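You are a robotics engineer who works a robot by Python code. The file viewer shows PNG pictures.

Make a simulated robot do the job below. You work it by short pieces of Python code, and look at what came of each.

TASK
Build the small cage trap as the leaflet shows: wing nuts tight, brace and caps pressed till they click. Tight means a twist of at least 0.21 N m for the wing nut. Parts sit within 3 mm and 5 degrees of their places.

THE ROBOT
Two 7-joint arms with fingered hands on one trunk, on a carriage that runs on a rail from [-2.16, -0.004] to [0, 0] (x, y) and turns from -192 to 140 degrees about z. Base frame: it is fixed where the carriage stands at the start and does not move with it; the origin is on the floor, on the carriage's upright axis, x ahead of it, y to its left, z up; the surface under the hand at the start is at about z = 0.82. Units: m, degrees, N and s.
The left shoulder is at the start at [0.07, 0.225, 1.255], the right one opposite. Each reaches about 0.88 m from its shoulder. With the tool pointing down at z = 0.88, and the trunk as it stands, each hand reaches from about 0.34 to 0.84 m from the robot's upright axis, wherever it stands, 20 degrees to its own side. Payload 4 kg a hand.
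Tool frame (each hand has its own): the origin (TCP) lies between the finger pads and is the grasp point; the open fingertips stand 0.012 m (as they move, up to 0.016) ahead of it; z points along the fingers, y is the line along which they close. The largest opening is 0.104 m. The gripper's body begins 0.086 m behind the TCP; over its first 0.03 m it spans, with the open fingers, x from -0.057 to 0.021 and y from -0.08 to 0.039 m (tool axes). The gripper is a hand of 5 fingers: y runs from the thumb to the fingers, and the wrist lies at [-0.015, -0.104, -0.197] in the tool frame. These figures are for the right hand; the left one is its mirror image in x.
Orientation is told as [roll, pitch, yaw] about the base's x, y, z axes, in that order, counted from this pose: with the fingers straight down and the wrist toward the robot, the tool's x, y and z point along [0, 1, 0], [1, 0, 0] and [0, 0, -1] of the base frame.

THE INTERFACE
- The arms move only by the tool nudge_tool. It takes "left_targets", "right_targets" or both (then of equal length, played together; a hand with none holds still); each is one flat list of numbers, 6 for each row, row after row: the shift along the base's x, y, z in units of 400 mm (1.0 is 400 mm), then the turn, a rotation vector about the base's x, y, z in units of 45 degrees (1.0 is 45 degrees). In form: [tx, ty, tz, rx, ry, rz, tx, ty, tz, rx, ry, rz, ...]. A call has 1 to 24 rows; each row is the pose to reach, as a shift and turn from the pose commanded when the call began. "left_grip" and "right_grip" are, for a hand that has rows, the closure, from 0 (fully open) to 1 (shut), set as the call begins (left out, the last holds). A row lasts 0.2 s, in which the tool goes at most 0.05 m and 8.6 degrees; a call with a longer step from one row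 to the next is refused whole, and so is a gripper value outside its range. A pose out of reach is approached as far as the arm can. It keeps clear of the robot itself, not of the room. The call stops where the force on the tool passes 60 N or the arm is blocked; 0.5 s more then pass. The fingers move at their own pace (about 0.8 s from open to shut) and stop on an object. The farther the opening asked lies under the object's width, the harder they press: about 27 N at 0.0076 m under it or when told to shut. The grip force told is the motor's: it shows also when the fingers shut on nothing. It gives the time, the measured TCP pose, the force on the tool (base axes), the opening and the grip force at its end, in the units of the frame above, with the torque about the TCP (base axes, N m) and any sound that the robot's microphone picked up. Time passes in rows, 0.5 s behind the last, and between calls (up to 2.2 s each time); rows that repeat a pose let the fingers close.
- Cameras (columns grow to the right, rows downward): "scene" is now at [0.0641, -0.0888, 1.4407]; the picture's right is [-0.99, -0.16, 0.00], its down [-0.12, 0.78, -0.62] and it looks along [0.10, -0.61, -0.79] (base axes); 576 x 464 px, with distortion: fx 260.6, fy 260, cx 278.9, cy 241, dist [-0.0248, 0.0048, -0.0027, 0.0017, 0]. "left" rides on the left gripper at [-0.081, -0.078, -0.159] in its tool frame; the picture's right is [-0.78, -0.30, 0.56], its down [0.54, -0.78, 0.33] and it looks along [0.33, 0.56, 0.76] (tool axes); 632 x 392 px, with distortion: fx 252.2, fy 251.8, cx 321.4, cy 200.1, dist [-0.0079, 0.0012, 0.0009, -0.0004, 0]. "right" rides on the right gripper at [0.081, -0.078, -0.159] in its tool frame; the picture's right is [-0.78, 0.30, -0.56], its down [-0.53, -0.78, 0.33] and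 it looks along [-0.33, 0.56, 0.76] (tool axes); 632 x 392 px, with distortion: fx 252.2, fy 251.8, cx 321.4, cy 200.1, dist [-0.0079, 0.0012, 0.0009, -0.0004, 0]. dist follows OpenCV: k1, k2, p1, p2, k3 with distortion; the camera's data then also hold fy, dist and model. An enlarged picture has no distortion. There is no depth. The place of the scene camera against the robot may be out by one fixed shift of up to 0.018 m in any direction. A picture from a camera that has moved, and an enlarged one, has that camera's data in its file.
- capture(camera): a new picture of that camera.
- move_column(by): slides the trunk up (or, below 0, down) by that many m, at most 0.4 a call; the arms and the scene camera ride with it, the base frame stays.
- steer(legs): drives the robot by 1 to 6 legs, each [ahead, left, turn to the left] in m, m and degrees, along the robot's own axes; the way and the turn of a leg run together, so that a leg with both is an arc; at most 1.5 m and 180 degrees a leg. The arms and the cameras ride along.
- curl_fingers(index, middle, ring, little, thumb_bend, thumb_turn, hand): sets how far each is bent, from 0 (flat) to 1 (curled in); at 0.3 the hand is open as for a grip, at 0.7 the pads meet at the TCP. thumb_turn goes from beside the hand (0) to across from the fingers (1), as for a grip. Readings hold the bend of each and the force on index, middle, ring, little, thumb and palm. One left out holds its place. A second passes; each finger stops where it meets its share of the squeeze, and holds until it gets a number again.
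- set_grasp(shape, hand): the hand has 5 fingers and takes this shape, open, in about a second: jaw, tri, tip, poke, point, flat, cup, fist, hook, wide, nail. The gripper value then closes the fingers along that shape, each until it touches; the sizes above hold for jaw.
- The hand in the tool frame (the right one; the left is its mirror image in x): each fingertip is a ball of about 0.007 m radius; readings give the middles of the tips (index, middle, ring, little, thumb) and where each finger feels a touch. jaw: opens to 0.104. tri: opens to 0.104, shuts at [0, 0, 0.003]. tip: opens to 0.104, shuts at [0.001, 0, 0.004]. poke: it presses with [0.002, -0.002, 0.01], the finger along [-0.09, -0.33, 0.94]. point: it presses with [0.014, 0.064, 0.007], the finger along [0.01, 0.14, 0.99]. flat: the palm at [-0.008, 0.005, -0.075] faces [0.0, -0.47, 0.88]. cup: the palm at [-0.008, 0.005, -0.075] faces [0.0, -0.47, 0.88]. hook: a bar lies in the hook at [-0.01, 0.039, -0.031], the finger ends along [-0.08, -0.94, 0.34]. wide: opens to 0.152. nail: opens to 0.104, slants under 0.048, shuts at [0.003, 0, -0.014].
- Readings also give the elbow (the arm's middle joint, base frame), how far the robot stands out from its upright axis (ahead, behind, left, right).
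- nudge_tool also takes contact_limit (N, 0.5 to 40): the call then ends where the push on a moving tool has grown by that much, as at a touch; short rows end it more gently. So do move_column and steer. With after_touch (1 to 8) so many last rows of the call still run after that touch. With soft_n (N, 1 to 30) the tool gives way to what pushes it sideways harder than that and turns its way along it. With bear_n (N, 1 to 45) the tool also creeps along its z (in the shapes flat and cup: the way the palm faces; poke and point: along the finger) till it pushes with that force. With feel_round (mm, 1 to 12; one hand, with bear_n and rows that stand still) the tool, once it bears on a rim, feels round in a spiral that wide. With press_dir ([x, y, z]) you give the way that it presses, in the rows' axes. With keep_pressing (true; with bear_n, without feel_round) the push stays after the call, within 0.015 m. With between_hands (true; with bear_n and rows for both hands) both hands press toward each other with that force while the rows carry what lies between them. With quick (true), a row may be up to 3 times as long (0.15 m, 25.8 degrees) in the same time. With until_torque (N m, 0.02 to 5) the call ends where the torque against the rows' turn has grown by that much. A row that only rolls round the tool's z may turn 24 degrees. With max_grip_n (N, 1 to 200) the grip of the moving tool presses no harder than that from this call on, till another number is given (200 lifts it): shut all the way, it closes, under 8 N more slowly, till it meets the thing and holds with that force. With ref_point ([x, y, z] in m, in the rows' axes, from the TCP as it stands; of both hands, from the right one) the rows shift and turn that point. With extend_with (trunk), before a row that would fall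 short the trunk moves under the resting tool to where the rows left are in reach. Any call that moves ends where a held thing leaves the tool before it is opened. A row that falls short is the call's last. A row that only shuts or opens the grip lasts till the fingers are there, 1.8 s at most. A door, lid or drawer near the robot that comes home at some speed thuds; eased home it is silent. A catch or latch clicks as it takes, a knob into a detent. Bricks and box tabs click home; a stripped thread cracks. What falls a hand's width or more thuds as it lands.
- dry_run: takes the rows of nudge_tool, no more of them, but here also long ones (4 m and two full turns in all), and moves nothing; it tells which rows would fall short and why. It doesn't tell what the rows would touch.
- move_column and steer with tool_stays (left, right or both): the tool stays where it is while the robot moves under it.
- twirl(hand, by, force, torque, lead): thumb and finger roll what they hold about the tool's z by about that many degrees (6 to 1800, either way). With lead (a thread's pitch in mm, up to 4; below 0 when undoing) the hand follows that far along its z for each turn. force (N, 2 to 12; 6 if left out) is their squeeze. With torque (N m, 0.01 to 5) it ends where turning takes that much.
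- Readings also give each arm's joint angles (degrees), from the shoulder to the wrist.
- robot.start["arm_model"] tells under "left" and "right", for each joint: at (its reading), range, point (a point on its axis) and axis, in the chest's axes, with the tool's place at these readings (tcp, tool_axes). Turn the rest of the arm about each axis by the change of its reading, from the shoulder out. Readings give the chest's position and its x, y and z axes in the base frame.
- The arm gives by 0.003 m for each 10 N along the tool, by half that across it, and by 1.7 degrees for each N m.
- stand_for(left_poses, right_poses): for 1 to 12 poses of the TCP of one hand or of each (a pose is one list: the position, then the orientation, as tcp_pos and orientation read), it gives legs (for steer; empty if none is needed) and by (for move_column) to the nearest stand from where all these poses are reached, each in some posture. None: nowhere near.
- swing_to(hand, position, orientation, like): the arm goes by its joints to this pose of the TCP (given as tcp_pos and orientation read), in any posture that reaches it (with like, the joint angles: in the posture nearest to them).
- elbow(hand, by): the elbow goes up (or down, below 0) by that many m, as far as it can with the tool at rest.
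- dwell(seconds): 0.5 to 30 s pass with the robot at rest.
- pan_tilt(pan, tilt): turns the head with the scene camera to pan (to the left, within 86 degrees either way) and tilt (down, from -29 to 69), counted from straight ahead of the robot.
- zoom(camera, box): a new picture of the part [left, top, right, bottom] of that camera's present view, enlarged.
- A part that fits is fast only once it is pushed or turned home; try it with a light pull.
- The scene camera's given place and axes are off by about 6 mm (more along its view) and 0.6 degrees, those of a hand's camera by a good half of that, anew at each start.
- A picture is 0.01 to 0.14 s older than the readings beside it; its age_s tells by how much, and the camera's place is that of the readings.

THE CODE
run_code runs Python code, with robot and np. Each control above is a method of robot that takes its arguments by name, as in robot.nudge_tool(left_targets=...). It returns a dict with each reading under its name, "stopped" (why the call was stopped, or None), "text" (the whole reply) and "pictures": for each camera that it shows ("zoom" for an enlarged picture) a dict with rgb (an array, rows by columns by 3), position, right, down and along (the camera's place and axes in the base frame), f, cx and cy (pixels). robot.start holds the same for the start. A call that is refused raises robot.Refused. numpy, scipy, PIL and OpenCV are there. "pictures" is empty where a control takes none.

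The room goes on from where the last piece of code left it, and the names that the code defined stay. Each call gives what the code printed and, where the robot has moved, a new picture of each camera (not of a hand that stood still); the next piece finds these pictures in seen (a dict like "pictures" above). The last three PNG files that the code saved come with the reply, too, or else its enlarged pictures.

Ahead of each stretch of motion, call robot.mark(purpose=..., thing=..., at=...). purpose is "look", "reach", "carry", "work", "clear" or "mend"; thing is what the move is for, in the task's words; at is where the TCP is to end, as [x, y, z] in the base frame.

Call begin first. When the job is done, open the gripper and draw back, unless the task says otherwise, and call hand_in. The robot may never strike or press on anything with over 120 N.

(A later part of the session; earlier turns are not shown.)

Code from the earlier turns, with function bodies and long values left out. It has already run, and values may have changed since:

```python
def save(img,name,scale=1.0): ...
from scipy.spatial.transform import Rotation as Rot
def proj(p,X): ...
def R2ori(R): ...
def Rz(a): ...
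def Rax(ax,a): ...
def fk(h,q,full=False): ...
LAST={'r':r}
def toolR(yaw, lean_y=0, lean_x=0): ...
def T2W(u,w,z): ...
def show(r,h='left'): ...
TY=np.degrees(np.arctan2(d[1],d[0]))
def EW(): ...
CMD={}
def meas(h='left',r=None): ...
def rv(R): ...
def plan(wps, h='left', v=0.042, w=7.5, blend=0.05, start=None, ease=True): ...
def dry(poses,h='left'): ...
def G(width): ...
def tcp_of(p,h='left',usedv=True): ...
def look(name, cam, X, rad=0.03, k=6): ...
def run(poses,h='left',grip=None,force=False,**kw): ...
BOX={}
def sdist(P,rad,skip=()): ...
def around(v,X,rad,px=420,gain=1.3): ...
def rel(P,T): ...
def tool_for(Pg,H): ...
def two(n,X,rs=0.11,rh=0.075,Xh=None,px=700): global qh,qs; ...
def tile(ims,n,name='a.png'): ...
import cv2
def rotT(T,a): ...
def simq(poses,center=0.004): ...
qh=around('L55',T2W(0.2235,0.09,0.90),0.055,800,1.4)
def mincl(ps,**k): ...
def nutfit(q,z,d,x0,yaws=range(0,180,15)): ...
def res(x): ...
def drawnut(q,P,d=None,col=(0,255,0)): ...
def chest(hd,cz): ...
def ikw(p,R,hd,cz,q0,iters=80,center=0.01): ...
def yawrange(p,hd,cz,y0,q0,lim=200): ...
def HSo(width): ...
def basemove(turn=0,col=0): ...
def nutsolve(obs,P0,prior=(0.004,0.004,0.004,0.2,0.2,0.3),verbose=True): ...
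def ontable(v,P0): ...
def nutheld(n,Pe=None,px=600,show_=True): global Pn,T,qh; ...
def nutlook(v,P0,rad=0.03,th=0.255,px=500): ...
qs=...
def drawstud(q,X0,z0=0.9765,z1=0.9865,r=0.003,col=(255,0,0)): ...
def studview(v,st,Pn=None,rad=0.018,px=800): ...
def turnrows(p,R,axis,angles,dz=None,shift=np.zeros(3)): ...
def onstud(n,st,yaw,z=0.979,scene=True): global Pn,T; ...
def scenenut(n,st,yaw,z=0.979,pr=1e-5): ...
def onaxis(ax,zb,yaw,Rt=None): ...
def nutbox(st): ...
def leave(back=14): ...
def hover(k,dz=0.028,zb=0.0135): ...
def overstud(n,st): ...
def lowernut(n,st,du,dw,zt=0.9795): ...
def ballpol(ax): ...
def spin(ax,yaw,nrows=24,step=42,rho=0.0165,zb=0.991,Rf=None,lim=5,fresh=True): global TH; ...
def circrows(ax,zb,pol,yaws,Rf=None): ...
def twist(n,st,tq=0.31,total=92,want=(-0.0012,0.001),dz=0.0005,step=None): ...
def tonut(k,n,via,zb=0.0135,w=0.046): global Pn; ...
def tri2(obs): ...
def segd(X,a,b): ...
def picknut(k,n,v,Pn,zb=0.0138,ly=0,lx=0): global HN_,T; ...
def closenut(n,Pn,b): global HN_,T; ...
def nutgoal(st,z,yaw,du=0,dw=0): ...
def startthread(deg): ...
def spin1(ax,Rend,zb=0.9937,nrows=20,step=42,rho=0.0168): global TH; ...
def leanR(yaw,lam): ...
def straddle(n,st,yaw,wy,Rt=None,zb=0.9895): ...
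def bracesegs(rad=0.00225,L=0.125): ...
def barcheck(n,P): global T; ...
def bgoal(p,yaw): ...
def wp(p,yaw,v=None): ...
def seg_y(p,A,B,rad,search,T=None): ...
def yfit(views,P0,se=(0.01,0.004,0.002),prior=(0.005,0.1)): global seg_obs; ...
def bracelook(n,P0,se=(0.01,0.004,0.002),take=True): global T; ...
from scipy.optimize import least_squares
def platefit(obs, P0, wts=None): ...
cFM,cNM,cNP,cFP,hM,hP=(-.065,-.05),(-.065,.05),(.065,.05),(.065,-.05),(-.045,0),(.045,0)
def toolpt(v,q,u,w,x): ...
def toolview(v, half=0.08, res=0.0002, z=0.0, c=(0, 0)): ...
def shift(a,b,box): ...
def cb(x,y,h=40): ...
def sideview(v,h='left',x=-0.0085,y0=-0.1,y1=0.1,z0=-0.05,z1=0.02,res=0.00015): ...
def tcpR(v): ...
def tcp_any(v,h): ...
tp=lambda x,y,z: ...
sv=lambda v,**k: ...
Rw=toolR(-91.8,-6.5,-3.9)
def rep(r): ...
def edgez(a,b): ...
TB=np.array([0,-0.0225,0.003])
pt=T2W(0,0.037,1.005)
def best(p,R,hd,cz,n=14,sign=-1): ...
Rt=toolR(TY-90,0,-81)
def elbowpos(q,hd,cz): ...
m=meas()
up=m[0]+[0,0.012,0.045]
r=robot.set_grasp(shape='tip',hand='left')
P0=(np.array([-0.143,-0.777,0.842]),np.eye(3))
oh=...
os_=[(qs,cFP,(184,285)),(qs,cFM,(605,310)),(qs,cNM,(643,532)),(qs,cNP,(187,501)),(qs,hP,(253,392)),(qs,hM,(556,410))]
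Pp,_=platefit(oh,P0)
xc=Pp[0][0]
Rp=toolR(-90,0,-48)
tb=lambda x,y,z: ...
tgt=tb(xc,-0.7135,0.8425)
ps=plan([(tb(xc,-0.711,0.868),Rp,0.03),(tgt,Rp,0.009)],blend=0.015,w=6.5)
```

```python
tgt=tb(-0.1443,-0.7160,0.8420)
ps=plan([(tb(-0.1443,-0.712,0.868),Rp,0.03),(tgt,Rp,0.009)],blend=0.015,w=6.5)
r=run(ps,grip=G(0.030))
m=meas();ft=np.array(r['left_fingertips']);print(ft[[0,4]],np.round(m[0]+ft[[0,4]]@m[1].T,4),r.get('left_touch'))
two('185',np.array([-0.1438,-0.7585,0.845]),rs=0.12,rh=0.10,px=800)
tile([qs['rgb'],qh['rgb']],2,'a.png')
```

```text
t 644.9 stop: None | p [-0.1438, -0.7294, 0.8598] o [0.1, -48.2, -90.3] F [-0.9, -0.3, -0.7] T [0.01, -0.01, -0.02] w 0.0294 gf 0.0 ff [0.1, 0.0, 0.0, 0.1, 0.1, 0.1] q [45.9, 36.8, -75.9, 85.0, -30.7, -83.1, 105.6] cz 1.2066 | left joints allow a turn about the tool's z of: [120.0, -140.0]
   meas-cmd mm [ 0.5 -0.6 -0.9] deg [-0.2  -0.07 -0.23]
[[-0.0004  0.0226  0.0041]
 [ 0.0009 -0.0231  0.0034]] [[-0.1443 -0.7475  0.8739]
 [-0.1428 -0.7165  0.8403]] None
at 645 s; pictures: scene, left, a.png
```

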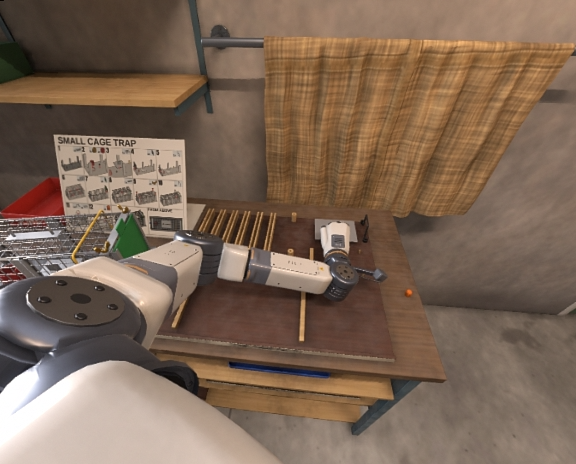

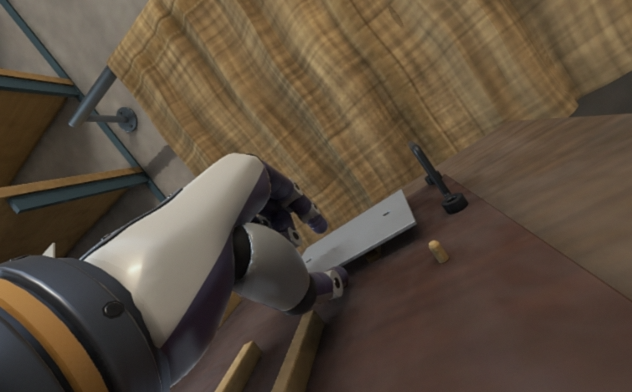

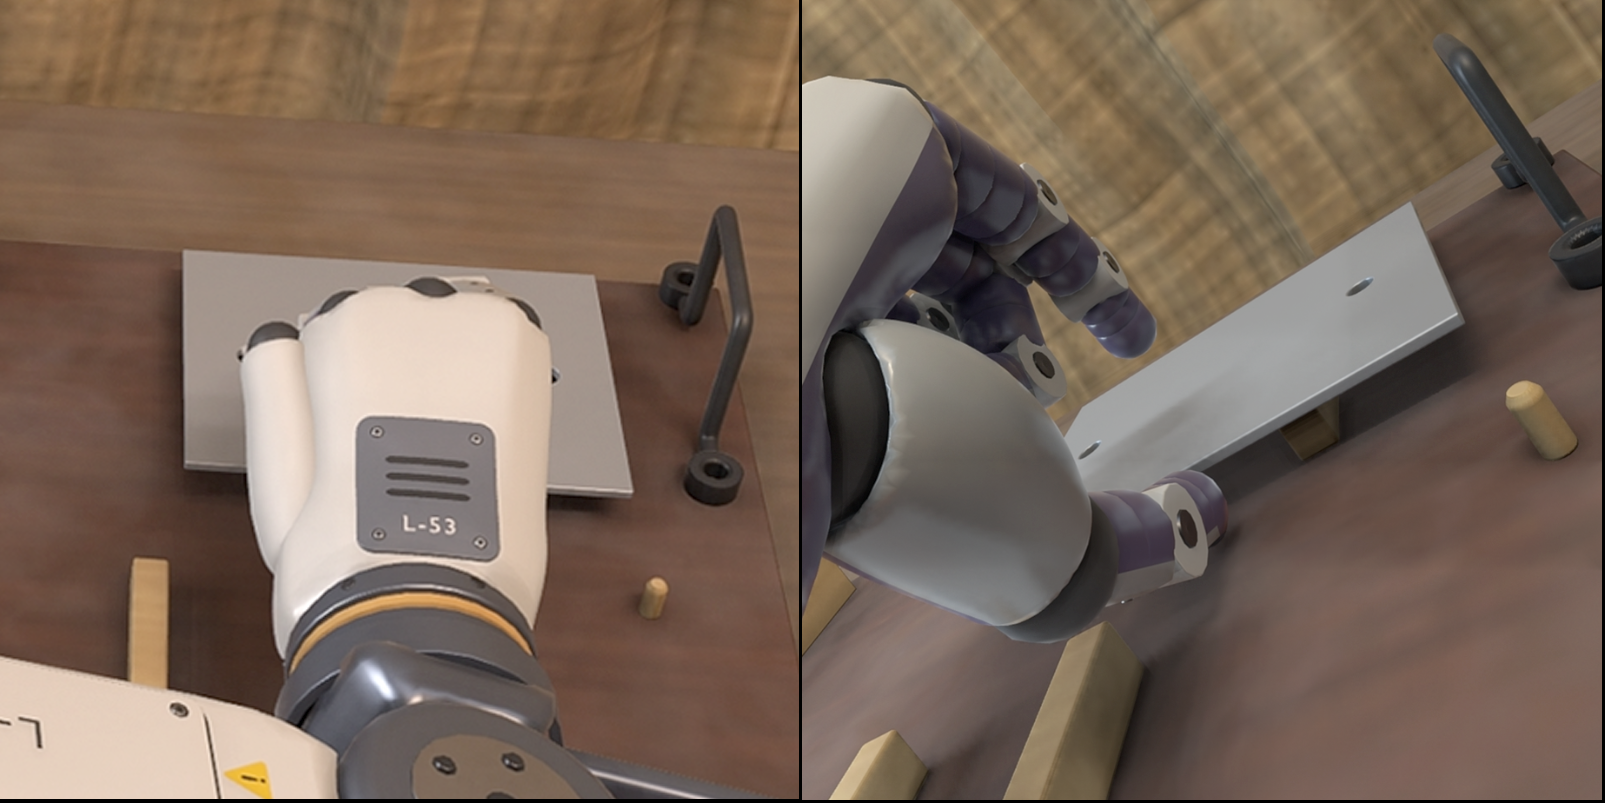

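```python
tgt=tb(-0.1452,-0.7715,0.8416)
robot.mark(purpose='work',thing='guard plate',at=tgt.tolist())
ps=plan([(tb(-0.1452,-0.7215,0.8416),Rp,0.006),(tb(-0.1452,-0.758,0.8416),Rp,0.008),(tgt,Rp,0.004)],blend=0.003)
r=run(ps,contact_limit=5)
m=meas();ft=np.array(r['left_fingertips']);print(ft[[0,4]],np.round(m[0]+ft[[0,4]]@m[1].T,4),r.get('left_touch'))
two('186',np.array([-0.1438,-0.815,0.845]),rs=0.12,rh=0.10,px=800)
tile([qs['rgb'],qh['rgb']],2,'a.png')
```

```text
t 648.0 stop: None | p [-0.1448, -0.7849, 0.8594] o [0.1, -48.0, -90.2] F [0.5, 0.2, 0.8] T [-0.03, -0.04, 0.02] w 0.0294 gf 0.1 ff [0.0, 0.0, 0.1, 0.1, 0.0, 0.1] q [48.5, 35.1, -73.9, 74.0, -29.9, -73.6, 106.9] cz 1.2066 | left joints allow a turn about the tool's z of: [110.0, -110.0]
   meas-cmd mm [ 0.4 -0.6 -0.9] deg [-0.   -0.07 -0.13]
[[-0.0004  0.0226  0.0041]
 [ 0.0009 -0.0231  0.0034]] [[-0.1453 -0.8031  0.8735]
 [-0.1438 -0.772   0.84  ]] None
at 648 s; pictures: scene, left, a.png
```

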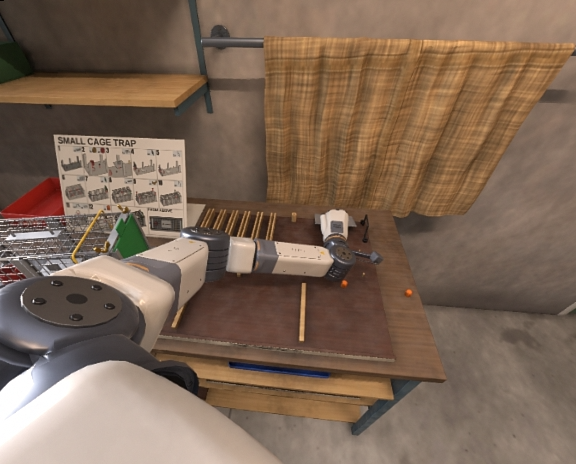

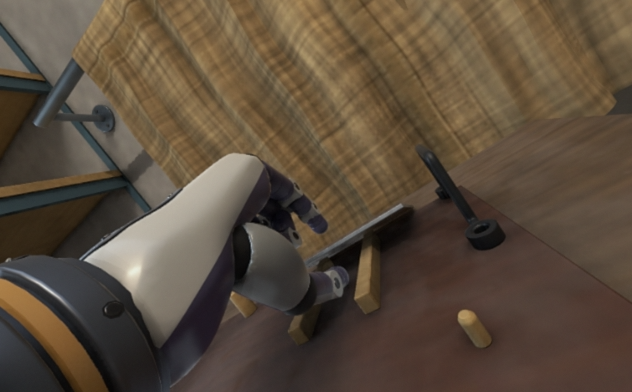

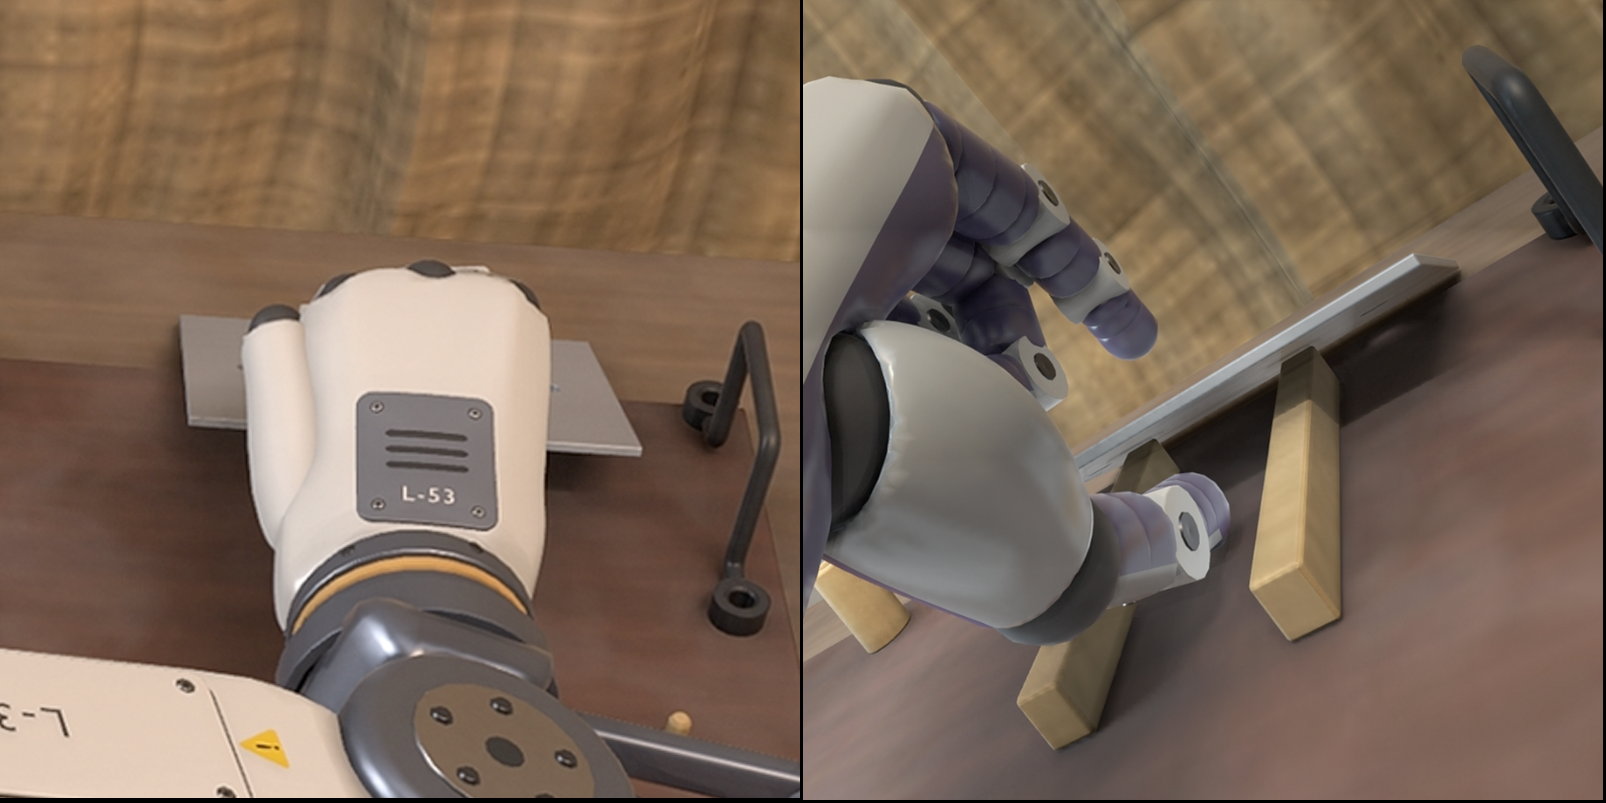

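```python
P0=(np.array([-0.144,-0.83,0.840]),Rax([1,0,0],21))
os_=[(qs,cFP,(181,316)),(qs,cFM,(587,342)),(qs,cNM,(640,450)),(qs,cNP,(188,418))]
oh=[(qh,cNM,(1414-803,255)),(qh,cFM,(1459-803,266))]
for o in (os_,os_+oh):
    P,e=platefit(o,P0);print(np.round(P[0],4),np.round(np.degrees(rv(P[1])),1),e,'near mid',np.round(P[0]+P[1]@[0,0.05,0],4),'far',np.round(P[0]+P[1]@[0,-0.05,0],4))
print('tri NM',tri2([(qs,640,450),(qh,1414-803,255)]))
Pp=P
```

```text
[-0.1451 -0.8354  0.8364] [20.4  0.2 -0.4] [-0.4 -0.5  0.4  0.5 -0.3 -0.4  0.3  0.4] near mid [-0.1448 -0.7885  0.8538] far [-0.1455 -0.8823  0.819 ]
[-0.1443 -0.8316  0.8394] [21.   0.2 -0.3] [-2.2  0.8  0.5  2.3  0.8 -1.3 -1.2 -1.1  1.2  1.  -0.6 -3. ] near mid [-0.144  -0.7849  0.8573] far [-0.1447 -0.8782  0.8215]
tri NM (array([-0.2088, -0.7836,  0.858 ]), array([0.2, 0.2]))
at 648 s; pictures: none, as the robot has not moved
```

```python
pin=np.array([-0.1446,-0.7978,0.8536])
tgt=pin-Rp@np.array([0,0,0.0037])+[-0.0003,0.0005,0.0008]
robot.mark(purpose='reach',thing='guard plate',at=tgt.tolist())
ps=plan([(tgt,Rp,0.005)])
c=mincl(ps,hs=HSo(0.018),top=5)
r=run(ps,grip=G(0.017),contact_limit=4)
m=meas();ft=np.array(r['left_fingertips']);print(np.round(m[0]+ft[[0,4]]@m[1].T,4),r.get('left_touch'))
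if not r['stopped'] and not r.get('left_touch'):
    r=run([CMD['left']]*3,grip=1.0,max_grip_n=14);rep(r)
two('187',np.array([-0.1438,-0.815,0.845]),rs=0.12,rh=0.09,px=800)
tile([qs['rgb'],qh['rgb']],2,'a.png')
```

```text
clear mm: [(6.3, 'tray', 'tip_', 3), (8.7, 'batM', 'tip_', 3), (11.5, 'batP', 'tip_', 3), (14.3, 'table', 'tip_', 3), (19.3, 'cap1', 'wrist', 3)] | rows 4 ik err 0.0000 q_end [ 47.  34. -71.  72. -31. -72. 106.]
t 649.4 stop: None | p [-0.1445, -0.795, 0.8561] o [0.1, -48.0, -90.3] F [0.3, -0.3, 0.2] T [0.0, 0.06, -0.02] w 0.0145 gf 0.0 ff [0.1, 0.1, 0.0, 0.0, 0.0, 0.1] q [49.5, 34.5, -75.0, 71.4, -29.6, -72.2, 108.1] cz 1.2086 | left joints allow a turn about the tool's z of: [110.0, -110.0]
   meas-cmd mm [ 0.4 -0.4 -0.8] deg [-0.   -0.07 -0.23]
[[-0.1461 -0.8085  0.8649]
 [-0.1448 -0.786   0.8406]] None
t 651.0 stop: None | p [-0.1452, -0.7944, 0.8564] o [0.0, -48.1, -90.1] F [-0.1, 0.1, -0.1] T [-0.05, 0.01, 0.04] w 0.0009 gf 13.8 ff [12.8, 0.1, 0.0, 0.1, 12.3, 0.0] q [49.5, 34.4, -75.0, 71.1, -29.7, -72.2, 108.2] cz 1.2086 | left joints allow a turn about the tool's z of: [110.0, -110.0]
   meas-cmd mm [-0.3  0.2 -0.5] deg [-0.1  0.  -0.1]
  tips [[5.9, 4.2], [-3.7, -53.1], [-6.6, -60.4], [-6.9, 2.7]] touch [[1.6, 5.1], None, None, None, [-2.6, -0.7]]
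at 651 s; pictures: scene, left, a.png
```

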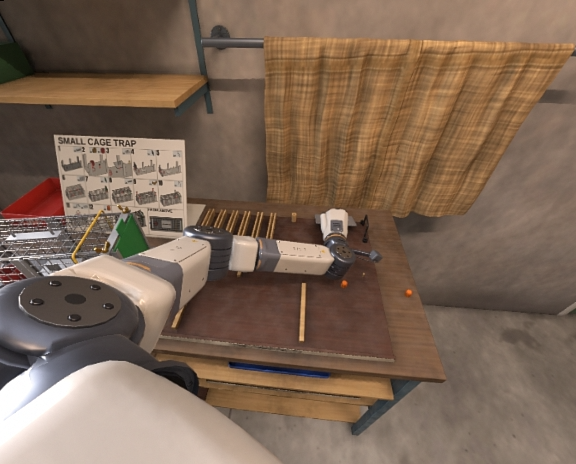

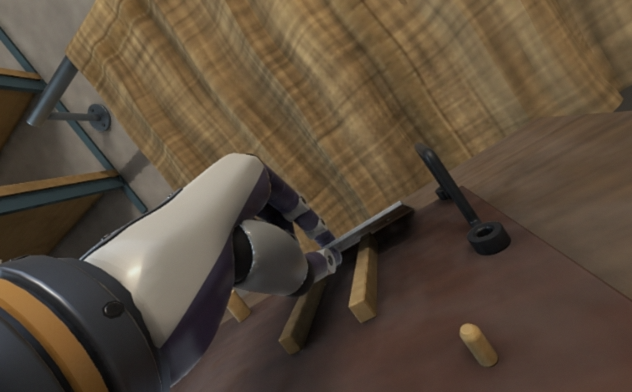

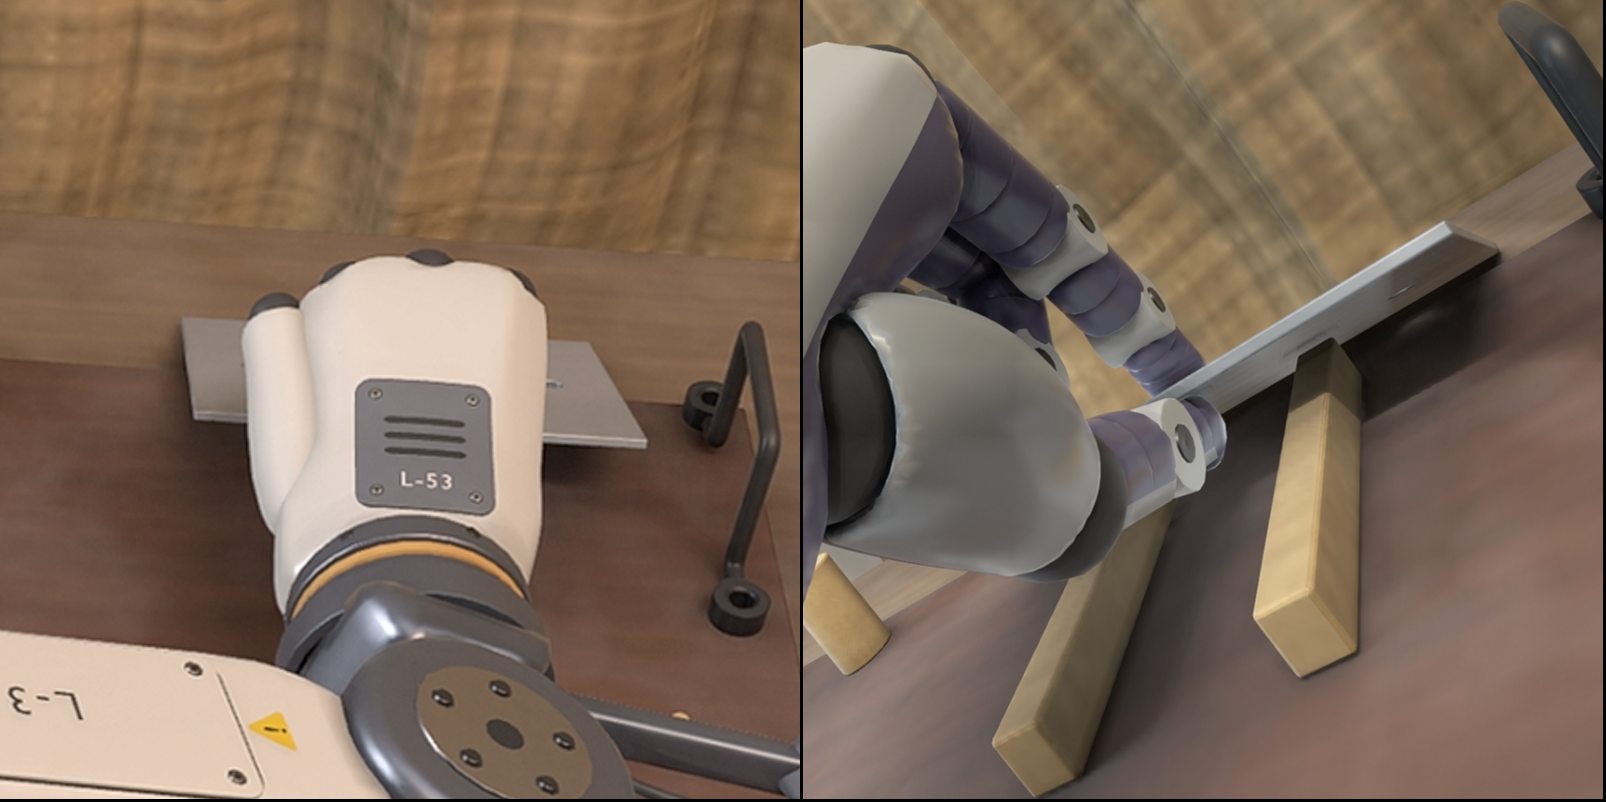

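```python
robot.mark(purpose='carry',thing='guard plate',at=T2W(0,0.037,1.005).tolist())
p0=CMD['left'][0]
ps=plan([(p0+[0,0,0.03],toolR(-90,0,-53),0.009),(p0+[0,0.002,0.065],toolR(-90,0,-60),0.014)],blend=0.01,w=3)
c=mincl(ps,hs=HSo(0.002),top=4)
r=run(ps);rep(r)
m=meas()
two('188',m[0]+m[1]@[0,0,0.035],rs=0.12,rh=0.09,px=800)
tile([qs['rgb'],qh['rgb']],2,'a.png')
```

```text
clear mm: [(12.3, 'batM', 'tip_', 0), (14.4, 'tray', 'tip_', 0), (14.7, 'batP', 'tip_', 0), (20.7, 'cap1', 'wrist', 0)] | rows 8 ik err 0.0000 q_end [ 48.  35. -71.  76. -42. -77. 107.]
t 653.1 stop: None | p [-0.1435, -0.7921, 0.9209] o [0.1, -59.7, -90.3] F [-0.2, -0.1, -0.9] T [0.03, -0.03, 0.01] w 0.0003 gf 13.1 ff [13.2, 0.0, 0.1, 0.1, 13.9, 0.0] q [51.1, 36.6, -76.5, 76.3, -38.7, -78.9, 109.0] cz 1.2101 | left joints allow a turn about the tool's z of: [120.0, -130.0]
   meas-cmd mm [ 1.4  0.5 -1. ] deg [ 0.3  -0.05 -0.21]
  tips [[5.9, 4.2], [-1.7, -59.9], [-5.0, -66.1], [-5.1, 2.5]] touch [[2.5, 3.1], None, None, None, [-1.6, 2.7]]
at 653 s; pictures: scene, left, a.png
```

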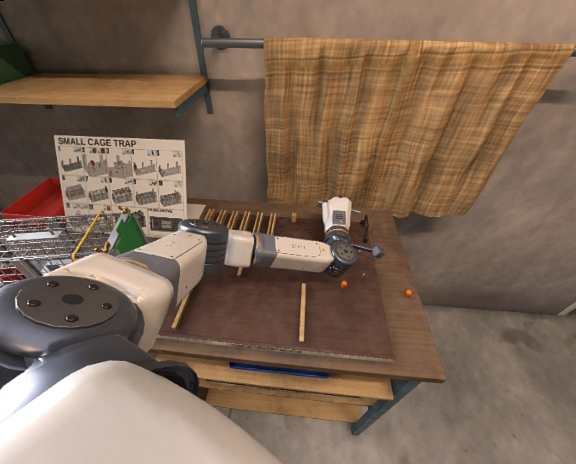

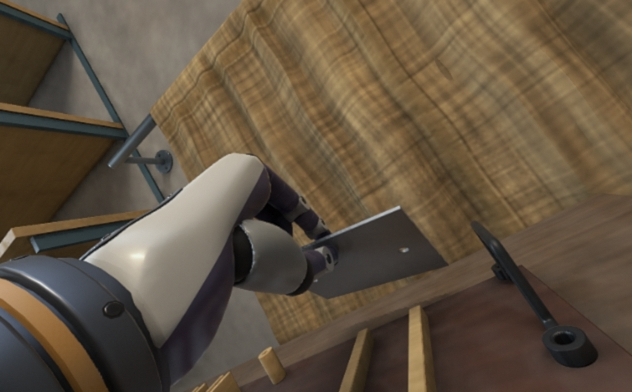

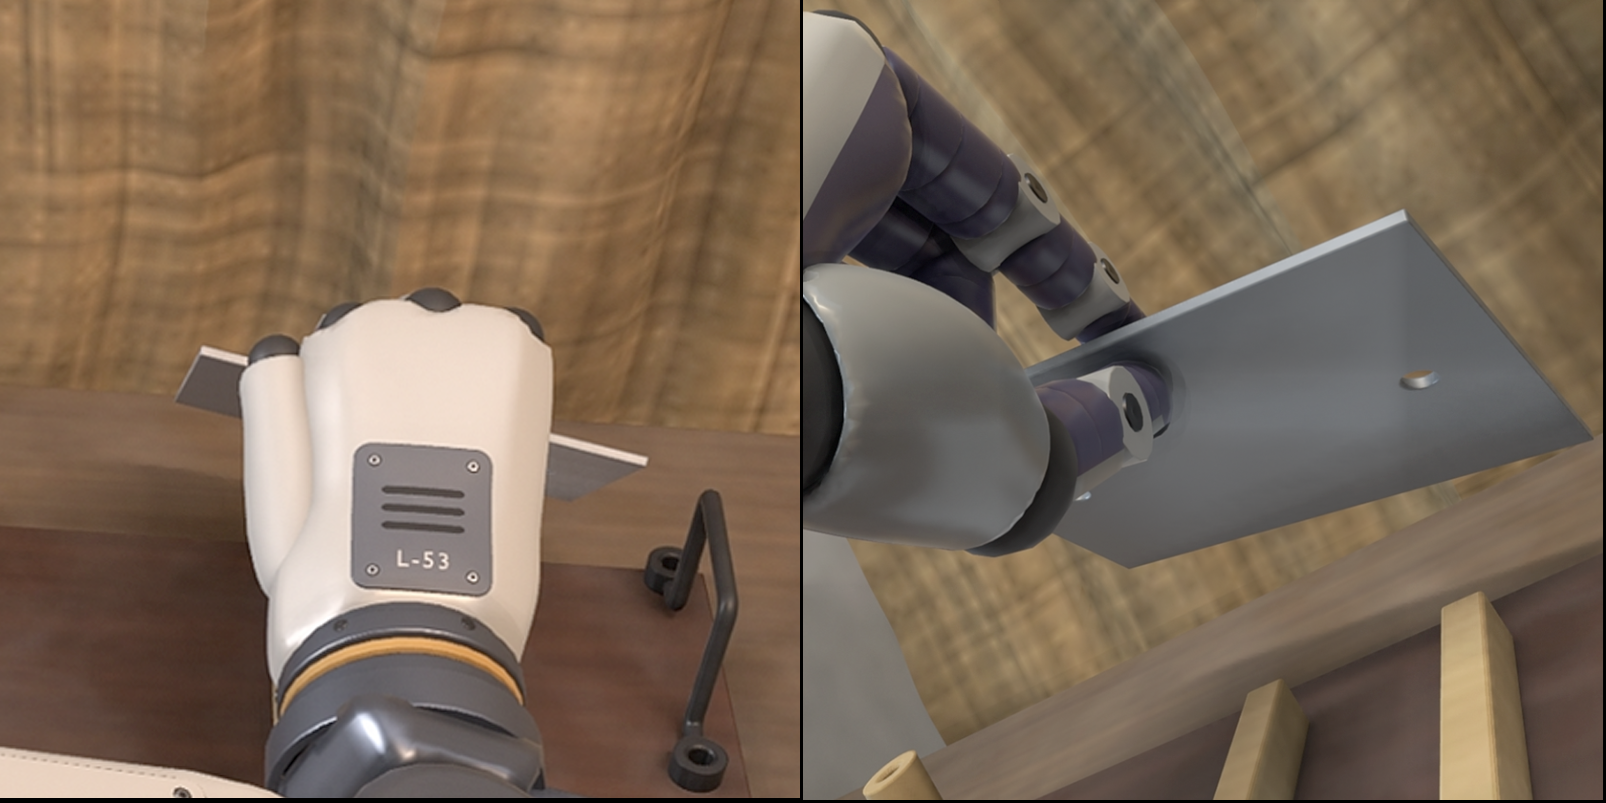

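```python
def platefit3(obs,P0):
    def f(x):
        R=Rot.from_rotvec(x[3:]).as_matrix()@P0[1];p=P0[0]+x[:3]
        return np.concatenate([proj(q,p+R@np.array(a))[0]-np.array(uv) for q,a,uv in obs])
    s=least_squares(f,np.zeros(6),x_scale=[.001]*3+[.01]*3);x=s.x
    return (P0[0]+x[:3],Rot.from_rotvec(x[3:]).as_matrix()@P0[1]),np.round(s.fun,1)
bt=lambda c:(c[0],c[1],-0.002);tp_=lambda c:(c[0],c[1],0)
oh=[(qh,bt(cNM),(1407-803,219)),(qh,tp_(cNM),(1403-803,210)),(qh,bt(cFM),(1592-803,439)),(qh,bt(cFP),(1129-803,568)),(qh,bt(hM),(1418-803,380))]
P0=(m[0]+m[1]@[0,0,0.04],Rax([1,0,0],40))
P,e=platefit3(oh,P0);T=tcp_of('L188');H=rel(P,T)
print(np.round(P[0],4),e);print('in tool',np.round(H[0],4));print(np.round(H[1],3))
print('world rot xyz',np.round(Rot.from_matrix(P[1]).as_euler('xyz',degrees=True),1))
print('pinch on plate',np.round(H[1].T@(np.array([0,0.0004,0.003])-H[0]),4))
print(r['left_fingertips'],r['left_touch'])
```

```text
[-0.1434 -0.825   0.8935] [-0.6  0.4  0.8 -0.   0.3  0.2 -0.   0.2 -0.5 -0.8]
in tool [-0.0003 -0.0071  0.0425]
[[ 0.984 -0.004 -0.179]
 [ 0.175  0.242  0.954]
 [ 0.039 -0.97   0.239]]
world rot xyz [44.7 -7.6 -7.1]
pinch on plate [ 0.0001  0.0401 -0.0023]
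[[-0.0023, 0.0059, 0.0042], [0.0084, -0.0017, -0.0599], [0.0246, -0.005, -0.0661], [0.0375, -0.0049, -0.0702], [0.0011, -0.0051, 0.0025]] [[-0.0008, 0.0025, 0.0031], None, None, None, [0.001, -0.0016, 0.0027]]
at 653 s; pictures: none, as the robot has not moved
```

```python
def plate_goal(tau,zh,du=0,dw=0):
    # zh: height of the holes' underside
    R=Rz(TY)@Rax([1,0,0],tau);return T2W(du,dw,zh)+R@np.array([0,0,0.002]),R
for tau in (20,24):
    pg,Rg_=tool_for(plate_goal(tau,0.995),H);print(tau,np.round(pg,4),np.round(R2ori(Rg_),1),'z',np.round(Rg_[:,2],2))
    for hd in (-85,-75,-65):
        for cz in (1.207,1.12):
            q,ep,er=ikw(pg,Rg_,hd,cz,np.array([47,45,-69,75,-70,-69,140.]),iters=150)
            print('  ',hd,cz,np.round(q),round(ep*1000,1),round(er,2),np.round(elbowpos(q,hd,cz),2))
print(BOX['leaflet'],BOX['shelf'])
```

```text
20 [ 0.5991 -0.4808  1.0084] [-57.7 -78.4 -17.7] z [ 0.24 -0.96 -0.11]
   -85 1.207 [ 18.  82. -63.  93. -77. -79. 169.] 0.0 0.0 [ 0.57 -0.05  1.15]
   -85 1.12 [ 32.  93. -70. 104. -71. -74. 166.] 0.0 0.0 [ 0.57 -0.03  1.12]
   -75 1.207 [ 31.  69. -64.  89. -85. -65. 166.] 0.0 0.0 [ 0.56 -0.01  1.09]
   -75 1.12 [ 34.  77. -60. 100. -77. -59. 160.] 0.0 0.0 [0.57 0.02 1.05]
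   -65 1.207 [ 43.  55. -71.  82. -90. -58. 166.] 0.0 0.0 [0.54 0.01 1.06]
   -65 1.12 [ 44.  61. -61.  93. -82. -48. 157.] 0.0 0.0 [0.55 0.03 0.99]
24 [ 0.5993 -0.4819  1.0112] [-43.1 -76.  -31.8] z [ 0.24 -0.95 -0.18]
   -85 1.207 [ 21.  85. -65.  97. -74. -75. 167.] 0.0 0.0 [ 0.57 -0.05  1.16]
   -85 1.12 [ 35.  95. -72. 107. -68. -69. 164.] 0.0 0.0 [ 0.57 -0.02  1.13]
   -75 1.207 [ 30.  71. -63.  92. -82. -61. 163.] 0.0 0.0 [0.56 0.   1.1 ]
   -75 1.12 [ 35.  79. -59. 102. -72. -54. 157.] 0.0 0.0 [0.57 0.02 1.06]
   -65 1.207 [ 42.  57. -68.  86. -87. -52. 162.] 0.0 0.0 [0.54 0.02 1.06]
   -65 1.12 [ 42.  62. -57.  96. -78. -42. 152.] 0.0 0.0 [0.55 0.04 1.  ]
(array([ 0.54 , -0.775,  0.953]), array([0.225, 0.004, 0.152]), array([[ 1.    ,  0.    ,  0.    ],
       [ 0.    ,  0.8788, -0.4772],
       [ 0.    ,  0.4772,  0.8788]])) (array([ 0.85, -0.93,  1.18]), array([0.55, 0.12, 0.02]), array([[1., 0., 0.],
       [0., 1., 0.],
       [0., 0., 1.]]))
at 653 s; pictures: none, as the robot has not moved
```

```python
def plate_ex(H): return np.array([list(H[0]+H[1]@np.array([x,y,-0.001]))+[0.002] for x in np.linspace(-0.065,0.065,7) for y in np.linspace(-0.05,0.05,5)])
TURN=57.8
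pg,Rgo=tool_for(plate_goal(26,0.995),H)
hov=(pg+EW()*0.06+[0,0,0.12],Rgo)
pre=rotT(hov,-TURN);print(np.round(pre[0],3),np.round(R2ori(pre[1]),1))
p0,R0=CMD['left']
ps=plan([(p0+[0.005,0.015,0.06],toolR(-92,0,-64),0.025),(pre[0],pre[1],0.035)],blend=0.04,w=6)
print(len(ps),dry(ps)[:300]);c=mincl(ps,hs=HSo(0.002),extra=plate_ex(H),top=4);qq=simq(ps);print(qq[::3],qq[-1])
# sweep
q=qq[-1][:7];Q,c_=chest(-125.8,1.21);J=fk('left',q,True)[2]@Q.T+c_
F=np.array([J[3]+(J[5]-J[3])*t for t in np.linspace(0,1,7)]+[J[1]+(J[3]-J[1])*t for t in (0.5,0.75)])
Hs=np.vstack([HSo(0.002),plate_ex(H)]);Pw=np.vstack([pre[0]+Hs[:,:3]@pre[1].T,F]);rad=np.r_[Hs[:,3],np.full(9,0.06)]
bst={}
for a in np.linspace(0,TURN+3,30):
    for d,n,i in sdist(Pw@Rz(a).T,rad)[:4]:
        if n not in bst or d<bst[n][0]:bst[n]=(round(d),int(i),round(a))
print(sorted(bst.items(),key=lambda x:x[1][0])[:6])
rt=np.array(LAST['r']['right_tcp_pos']);print('right hand ends at',np.round(Rz(TURN)@rt,2))
```

```text
[-0.046 -0.723  1.133] [-37.7 -74.6 -94.9]
11 every row is in reach
left fingertips at the last pose, as now bent (base frame): [[-0.05, -0.726, 1.137], [0.001, -0.687, 1.141], [0.018, -0.691, 1.137], [0.029, -0.697, 1.136], [-0.046, -0.724, 1.127]]
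clear mm: [(25.6, 'handle', 'part', 1), (33.0, 'tray', 'part', 0), (39.0, 'batM', 'part', 0), (41.0, 'table', 'part', 0)] | rows 11 ik err 0.0000 q_end [ 45.  81. -66. 112. -67. -50. 151.]
[[ 51.  37. -76.  78. -40. -79. 108.   0.]
 [ 50.  48. -73.  94. -43. -77. 107.   0.]
 [ 48.  65. -70. 108. -50. -63. 122.   0.]
 [ 45.  79. -66. 112. -64. -51. 146.   0.]] [ 45.  81. -66. 112. -67. -50. 151.   0.]
[('nutFN', (26, 69, 29)), ('studFN', (38, 69, 29)), ('postFN', (46, 69, 27)), ('roofp', (48, 69, 27)), ('bracep', (58, 69, 34)), ('doorp', (60, 69, 23))]
right hand ends at [-0.57 -0.47  1.02]
at 653 s; pictures: scene
```

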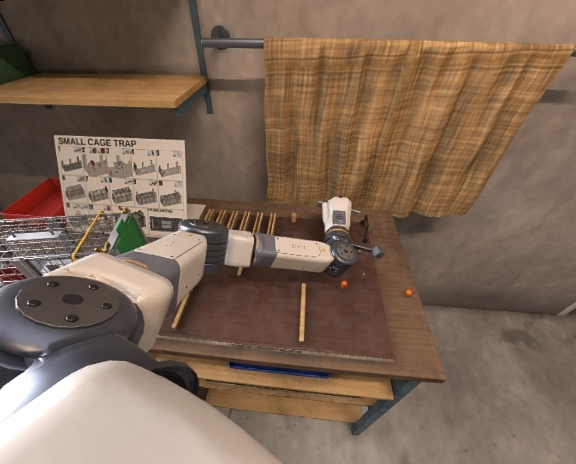

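```python
hov=(pg+EW()*0.08+[0,0,0.13],Rgo);pre=rotT(hov,-TURN)
ps=plan([(p0+[0.005,0.015,0.06],toolR(-92,0,-64),0.025),(pre[0],pre[1],0.033)],blend=0.04,w=5.5)
r=run(ps);rep(r)
ok=(not r['stopped']) and r.get('left_touch') and r['left_touch'][0] and r['left_touch'][4]
m=meas();look('L189','left',m[0]+m[1]@[0,0,0.035],0.09,4);qh=around('L189',m[0]+m[1]@[0,0,0.035],0.09,800)
def drawplate(q,P,col=(0,255,0)):
    im=q['rgb'].copy()
    for z in (0,-0.002):
        uv=proj(q,P[0]+np.array([[-.065,-.05,z],[.065,-.05,z],[.065,.05,z],[-.065,.05,z]])@P[1].T)
        for c in uv: cv2.circle(im,(int(round(c[0])),int(round(c[1]))),2,col,-1)
        for hx in(-.045,.045):
            a=np.linspace(0,2*np.pi,16);uv=proj(q,P[0]+np.c_[hx+.00385*np.cos(a),.00385*np.sin(a),np.full(16,z)]@P[1].T)
            for c in uv: cv2.circle(im,(int(round(c[0])),int(round(c[1]))),1,col,-1)
    return im
T=tcp_of('L189');Pn=(T[0]+T[1]@H[0],T[1]@H[1])
save(drawplate(qh,Pn),'a.png')
```

```text
t 656.0 stop: None | p [-0.0308, -0.7087, 1.141] o [-36.2, -74.5, -96.2] F [-0.3, -0.3, -0.6] T [0.02, -0.02, 0.01] w 0.0026 gf 14.3 ff [13.2, 0.1, 0.0, 0.0, 14.0, 0.0] q [49.1, 84.9, -70.3, 115.9, -65.6, -51.2, 151.0] cz 1.2074 | left joints allow a turn about the tool's z of: [60.0, -160.0]
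   meas-cmd mm [ 0.5 -0.  -1.6] deg [ 0.02 -0.4   0.13]
  tips [[5.9, 4.2], [-1.7, -59.9], [-5.0, -66.1], [-6.0, 1.7]] touch [[2.1, 4.0], None, None, None, [-1.4, 3.7]]
at 656 s; pictures: scene, left, a.png
```

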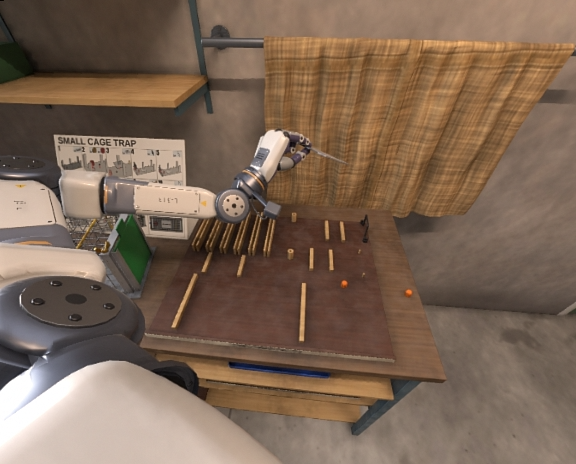

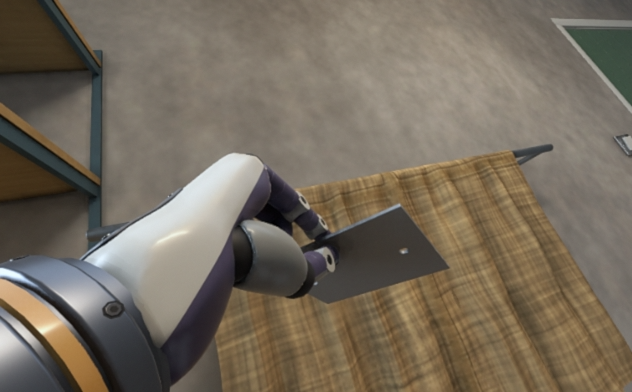

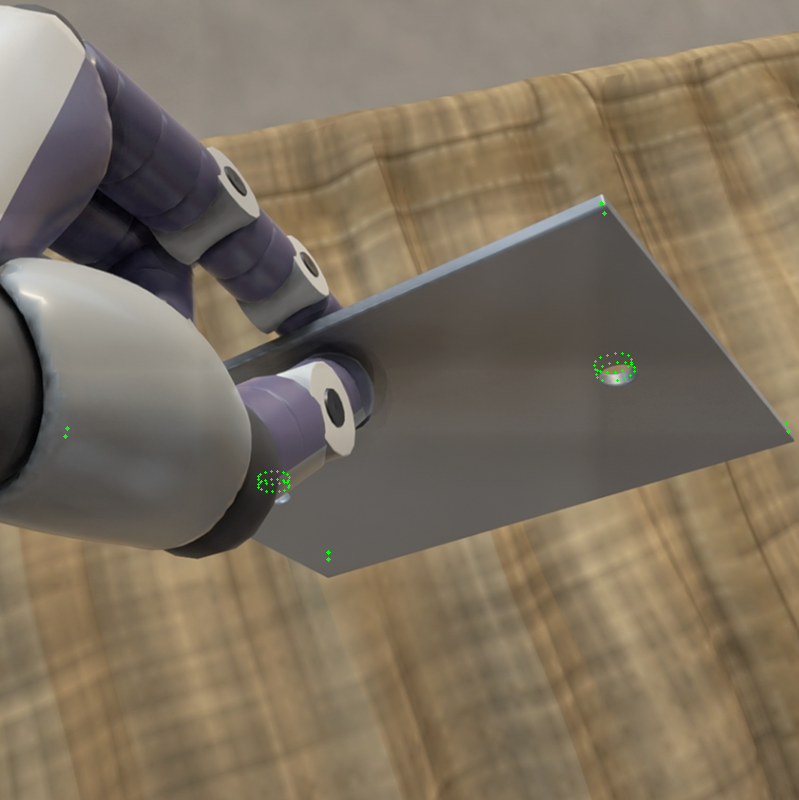

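```python
oh=[(qh,bt(cNM),(605,202)),(qh,tp_(cNM),(603,194)),(qh,bt(cFM),(794,439)),(qh,bt(cFP),(328,577)),(qh,bt(hM),(617,376))]
P,e=platefit3(oh,Pn);H=rel(P,T)
def prep(P,H):
    print('tilt,roll,yaw (trap)',np.round(Rot.from_matrix(Rz(-TY)@P[1]).as_euler('xyz',degrees=True),1),'in tool',np.round(H[0],4),'pinch on plate',np.round(H[1].T@(np.array([0,0.0004,0.003])-H[0]),4),'droop',round(np.degrees(np.arcsin(H[1][1,1])),1),'roll',round(np.degrees(np.arcsin(H[1][1,0])),1))
print(e);prep(P,H);print(LAST['r']['left_elbow'])
basemove(TURN);r=LAST['r'];rep(r)
m=meas()
Xs=T2W(0,0.03,1.04)
look('S190','scene',Xs,0.16,5);qs=around('S190',Xs,0.17,800)
look('L190','left',m[0]+m[1]@[0,0,0.035],0.09,4);qh=around('L190',m[0]+m[1]@[0,0,0.035],0.09,800)
T=tcp_of('L190');Pn=(T[0]+T[1]@H[0],T[1]@H[1])
tile([drawplate(qs,Pn),drawplate(qh,Pn)],2,'a.png')
```

```text
[ 0.1  1.  -0.5  0.   0.1  0.7 -0.5  0.4  0.7 -2.2]
tilt,roll,yaw (trap) [ 28.4   0.9 -56.9] in tool [-0.0006 -0.0092  0.0409] pinch on plate [ 0.0009  0.0391 -0.0014] droop 16.1 roll 8.9
[0.39, -0.4211, 1.1801]
t 658.9 stop: None | p [0.582, -0.4066, 1.1411] o [-36.4, -74.5, -38.5] F [0.2, -0.2, -1.2] T [0.06, 0.0, 0.03] w 0.0014 gf 14.1 ff [13.3, 0.0, 0.0, 0.1, 14.1, 0.0] q [49.1, 84.8, -70.3, 115.9, -65.7, -51.3, 151.0] cz 1.2074 | 
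[-0.0002, -0.0039, -68.3] [0.0004, 0.0, 1.2074]
  tips [[5.9, 4.2], [-1.7, -59.9], [-5.0, -66.1], [-6.0, 2.4]] touch [[1.8, 2.7], None, None, None, [-0.8, 4.0]]
at 659 s; pictures: scene, right, left, a.png
```

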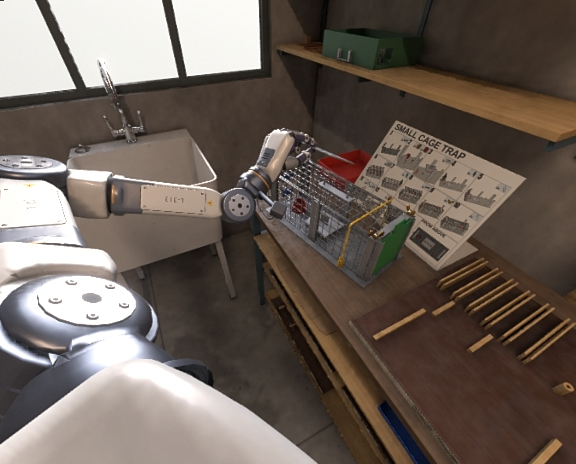

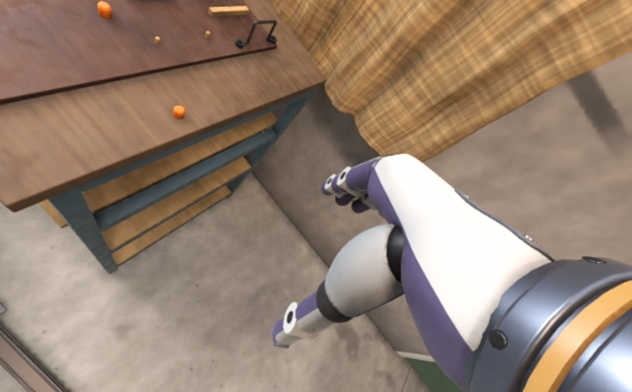

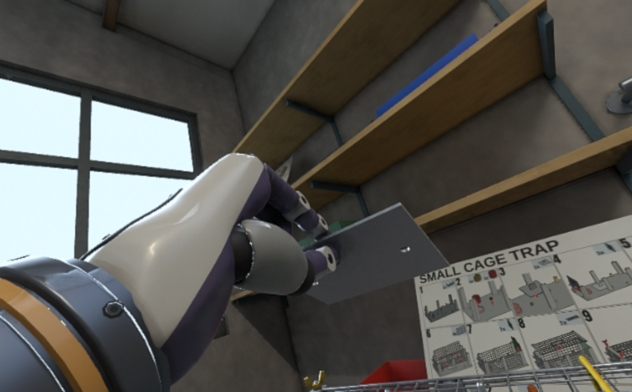

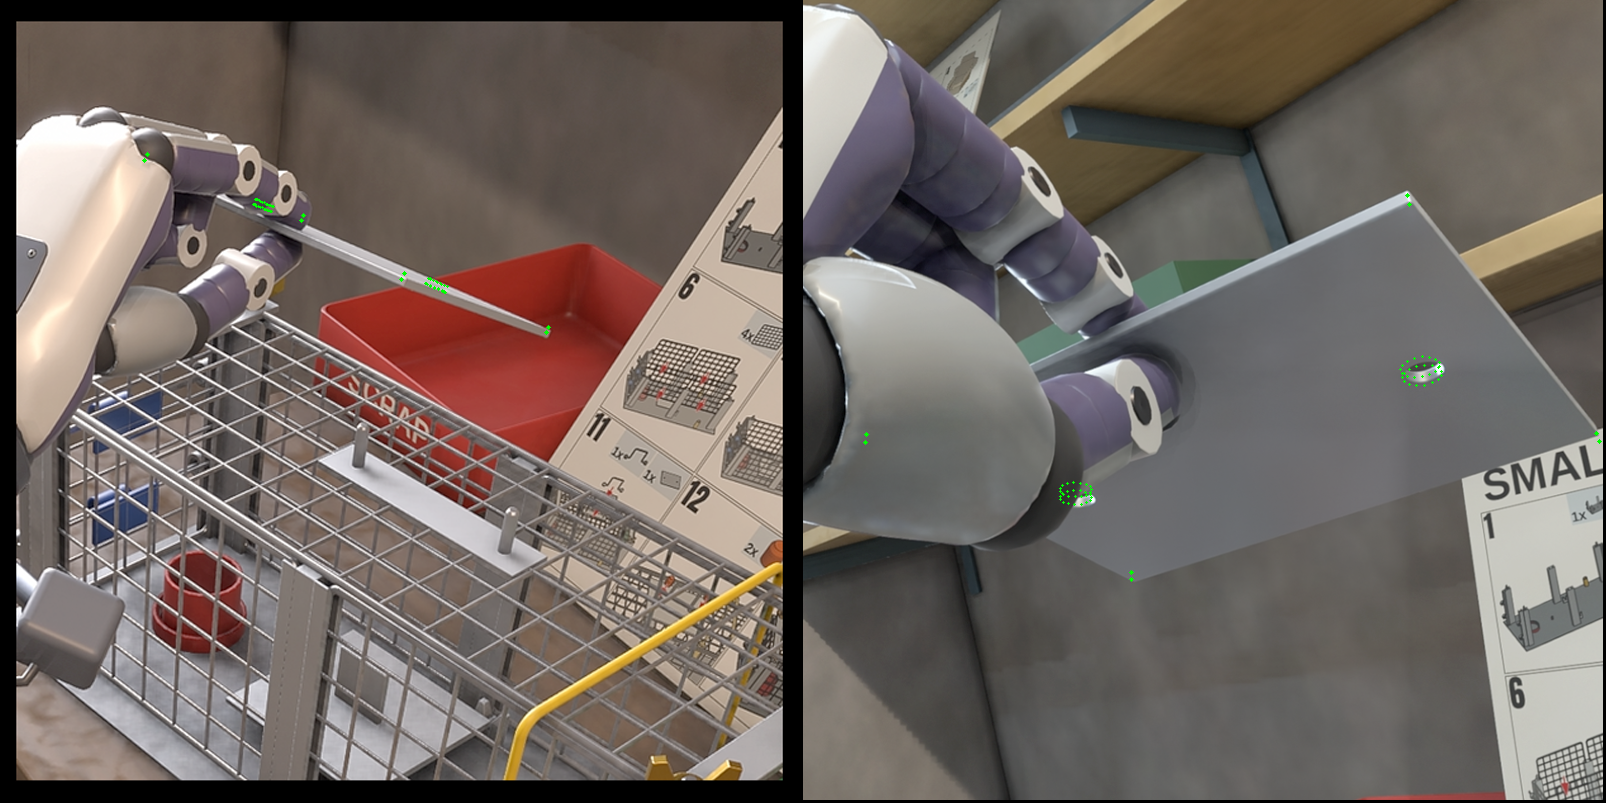

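```python
oh=[(qh,bt(cNM),(1410-803,198)),(qh,tp_(cNM),(1408-803,191)),(qh,bt(cFP),(1131-803,581)),(qh,bt(hM),(1424-803,373))]
P,e=platefit3(oh,Pn);H2=rel(P,T);print(e);prep(P,H2)
pg,Rgo=tool_for(plate_goal(23,1.012),H)
ps=plan([(pg+[0,0,0.035]+EW()*0.004,Rgo,0.03),(pg,Rgo,0.012)],blend=0.02,w=5)
print(len(ps),dry(ps)[:400]);c=mincl(ps,hs=HSo(0.002),extra=plate_ex(H),top=5);print(simq(ps)[::2])
pe,Re=tool_for(plate_goal(23,0.99),H);print(dry(ps+[(pe,Re)])[:100])
```

```text
[ 0.4  1.  -0.3 -1.1  0.1 -0.  -0.3  0.1]
tilt,roll,yaw (trap) [28.3  1.1  0.6] in tool [-0.0014 -0.0097  0.0393] pinch on plate [ 0.0017  0.0377 -0.0007] droop 16.1 roll 8.6
8 every row is in reach
left fingertips at the last pose, as now bent (base frame): [[0.6, -0.487, 1.034], [0.594, -0.423, 1.032], [0.607, -0.412, 1.028], [0.618, -0.405, 1.026], [0.598, -0.484, 1.022]]
clear mm: [(11.2, 'roofp', 'tmcp', 7), (12.0, 'postMN', 'tmcp', 7), (12.9, 'hs0', 'part', 7), (12.9, 'hs1', 'part', 7), (15.4, 'side3', 'tmcp', 7)] | rows 8 ik err 0.0000 q_end [ 43.  62. -71.  87. -86. -58. 164.]
[[ 48.  82. -70. 113. -68. -52. 152.   0.]
 [ 46.  73. -71. 102. -76. -54. 157.   0.]
 [ 45.  65. -71.  91. -83. -56. 162.   0.]
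 [ 43.  63. -71.  88. -86. -58. 164.   0.]]
every row is in reach
left fingertips at the last pose, as now bent (base frame): [[0.6, -0.487, 1.0
at 659 s; pictures: scene
```

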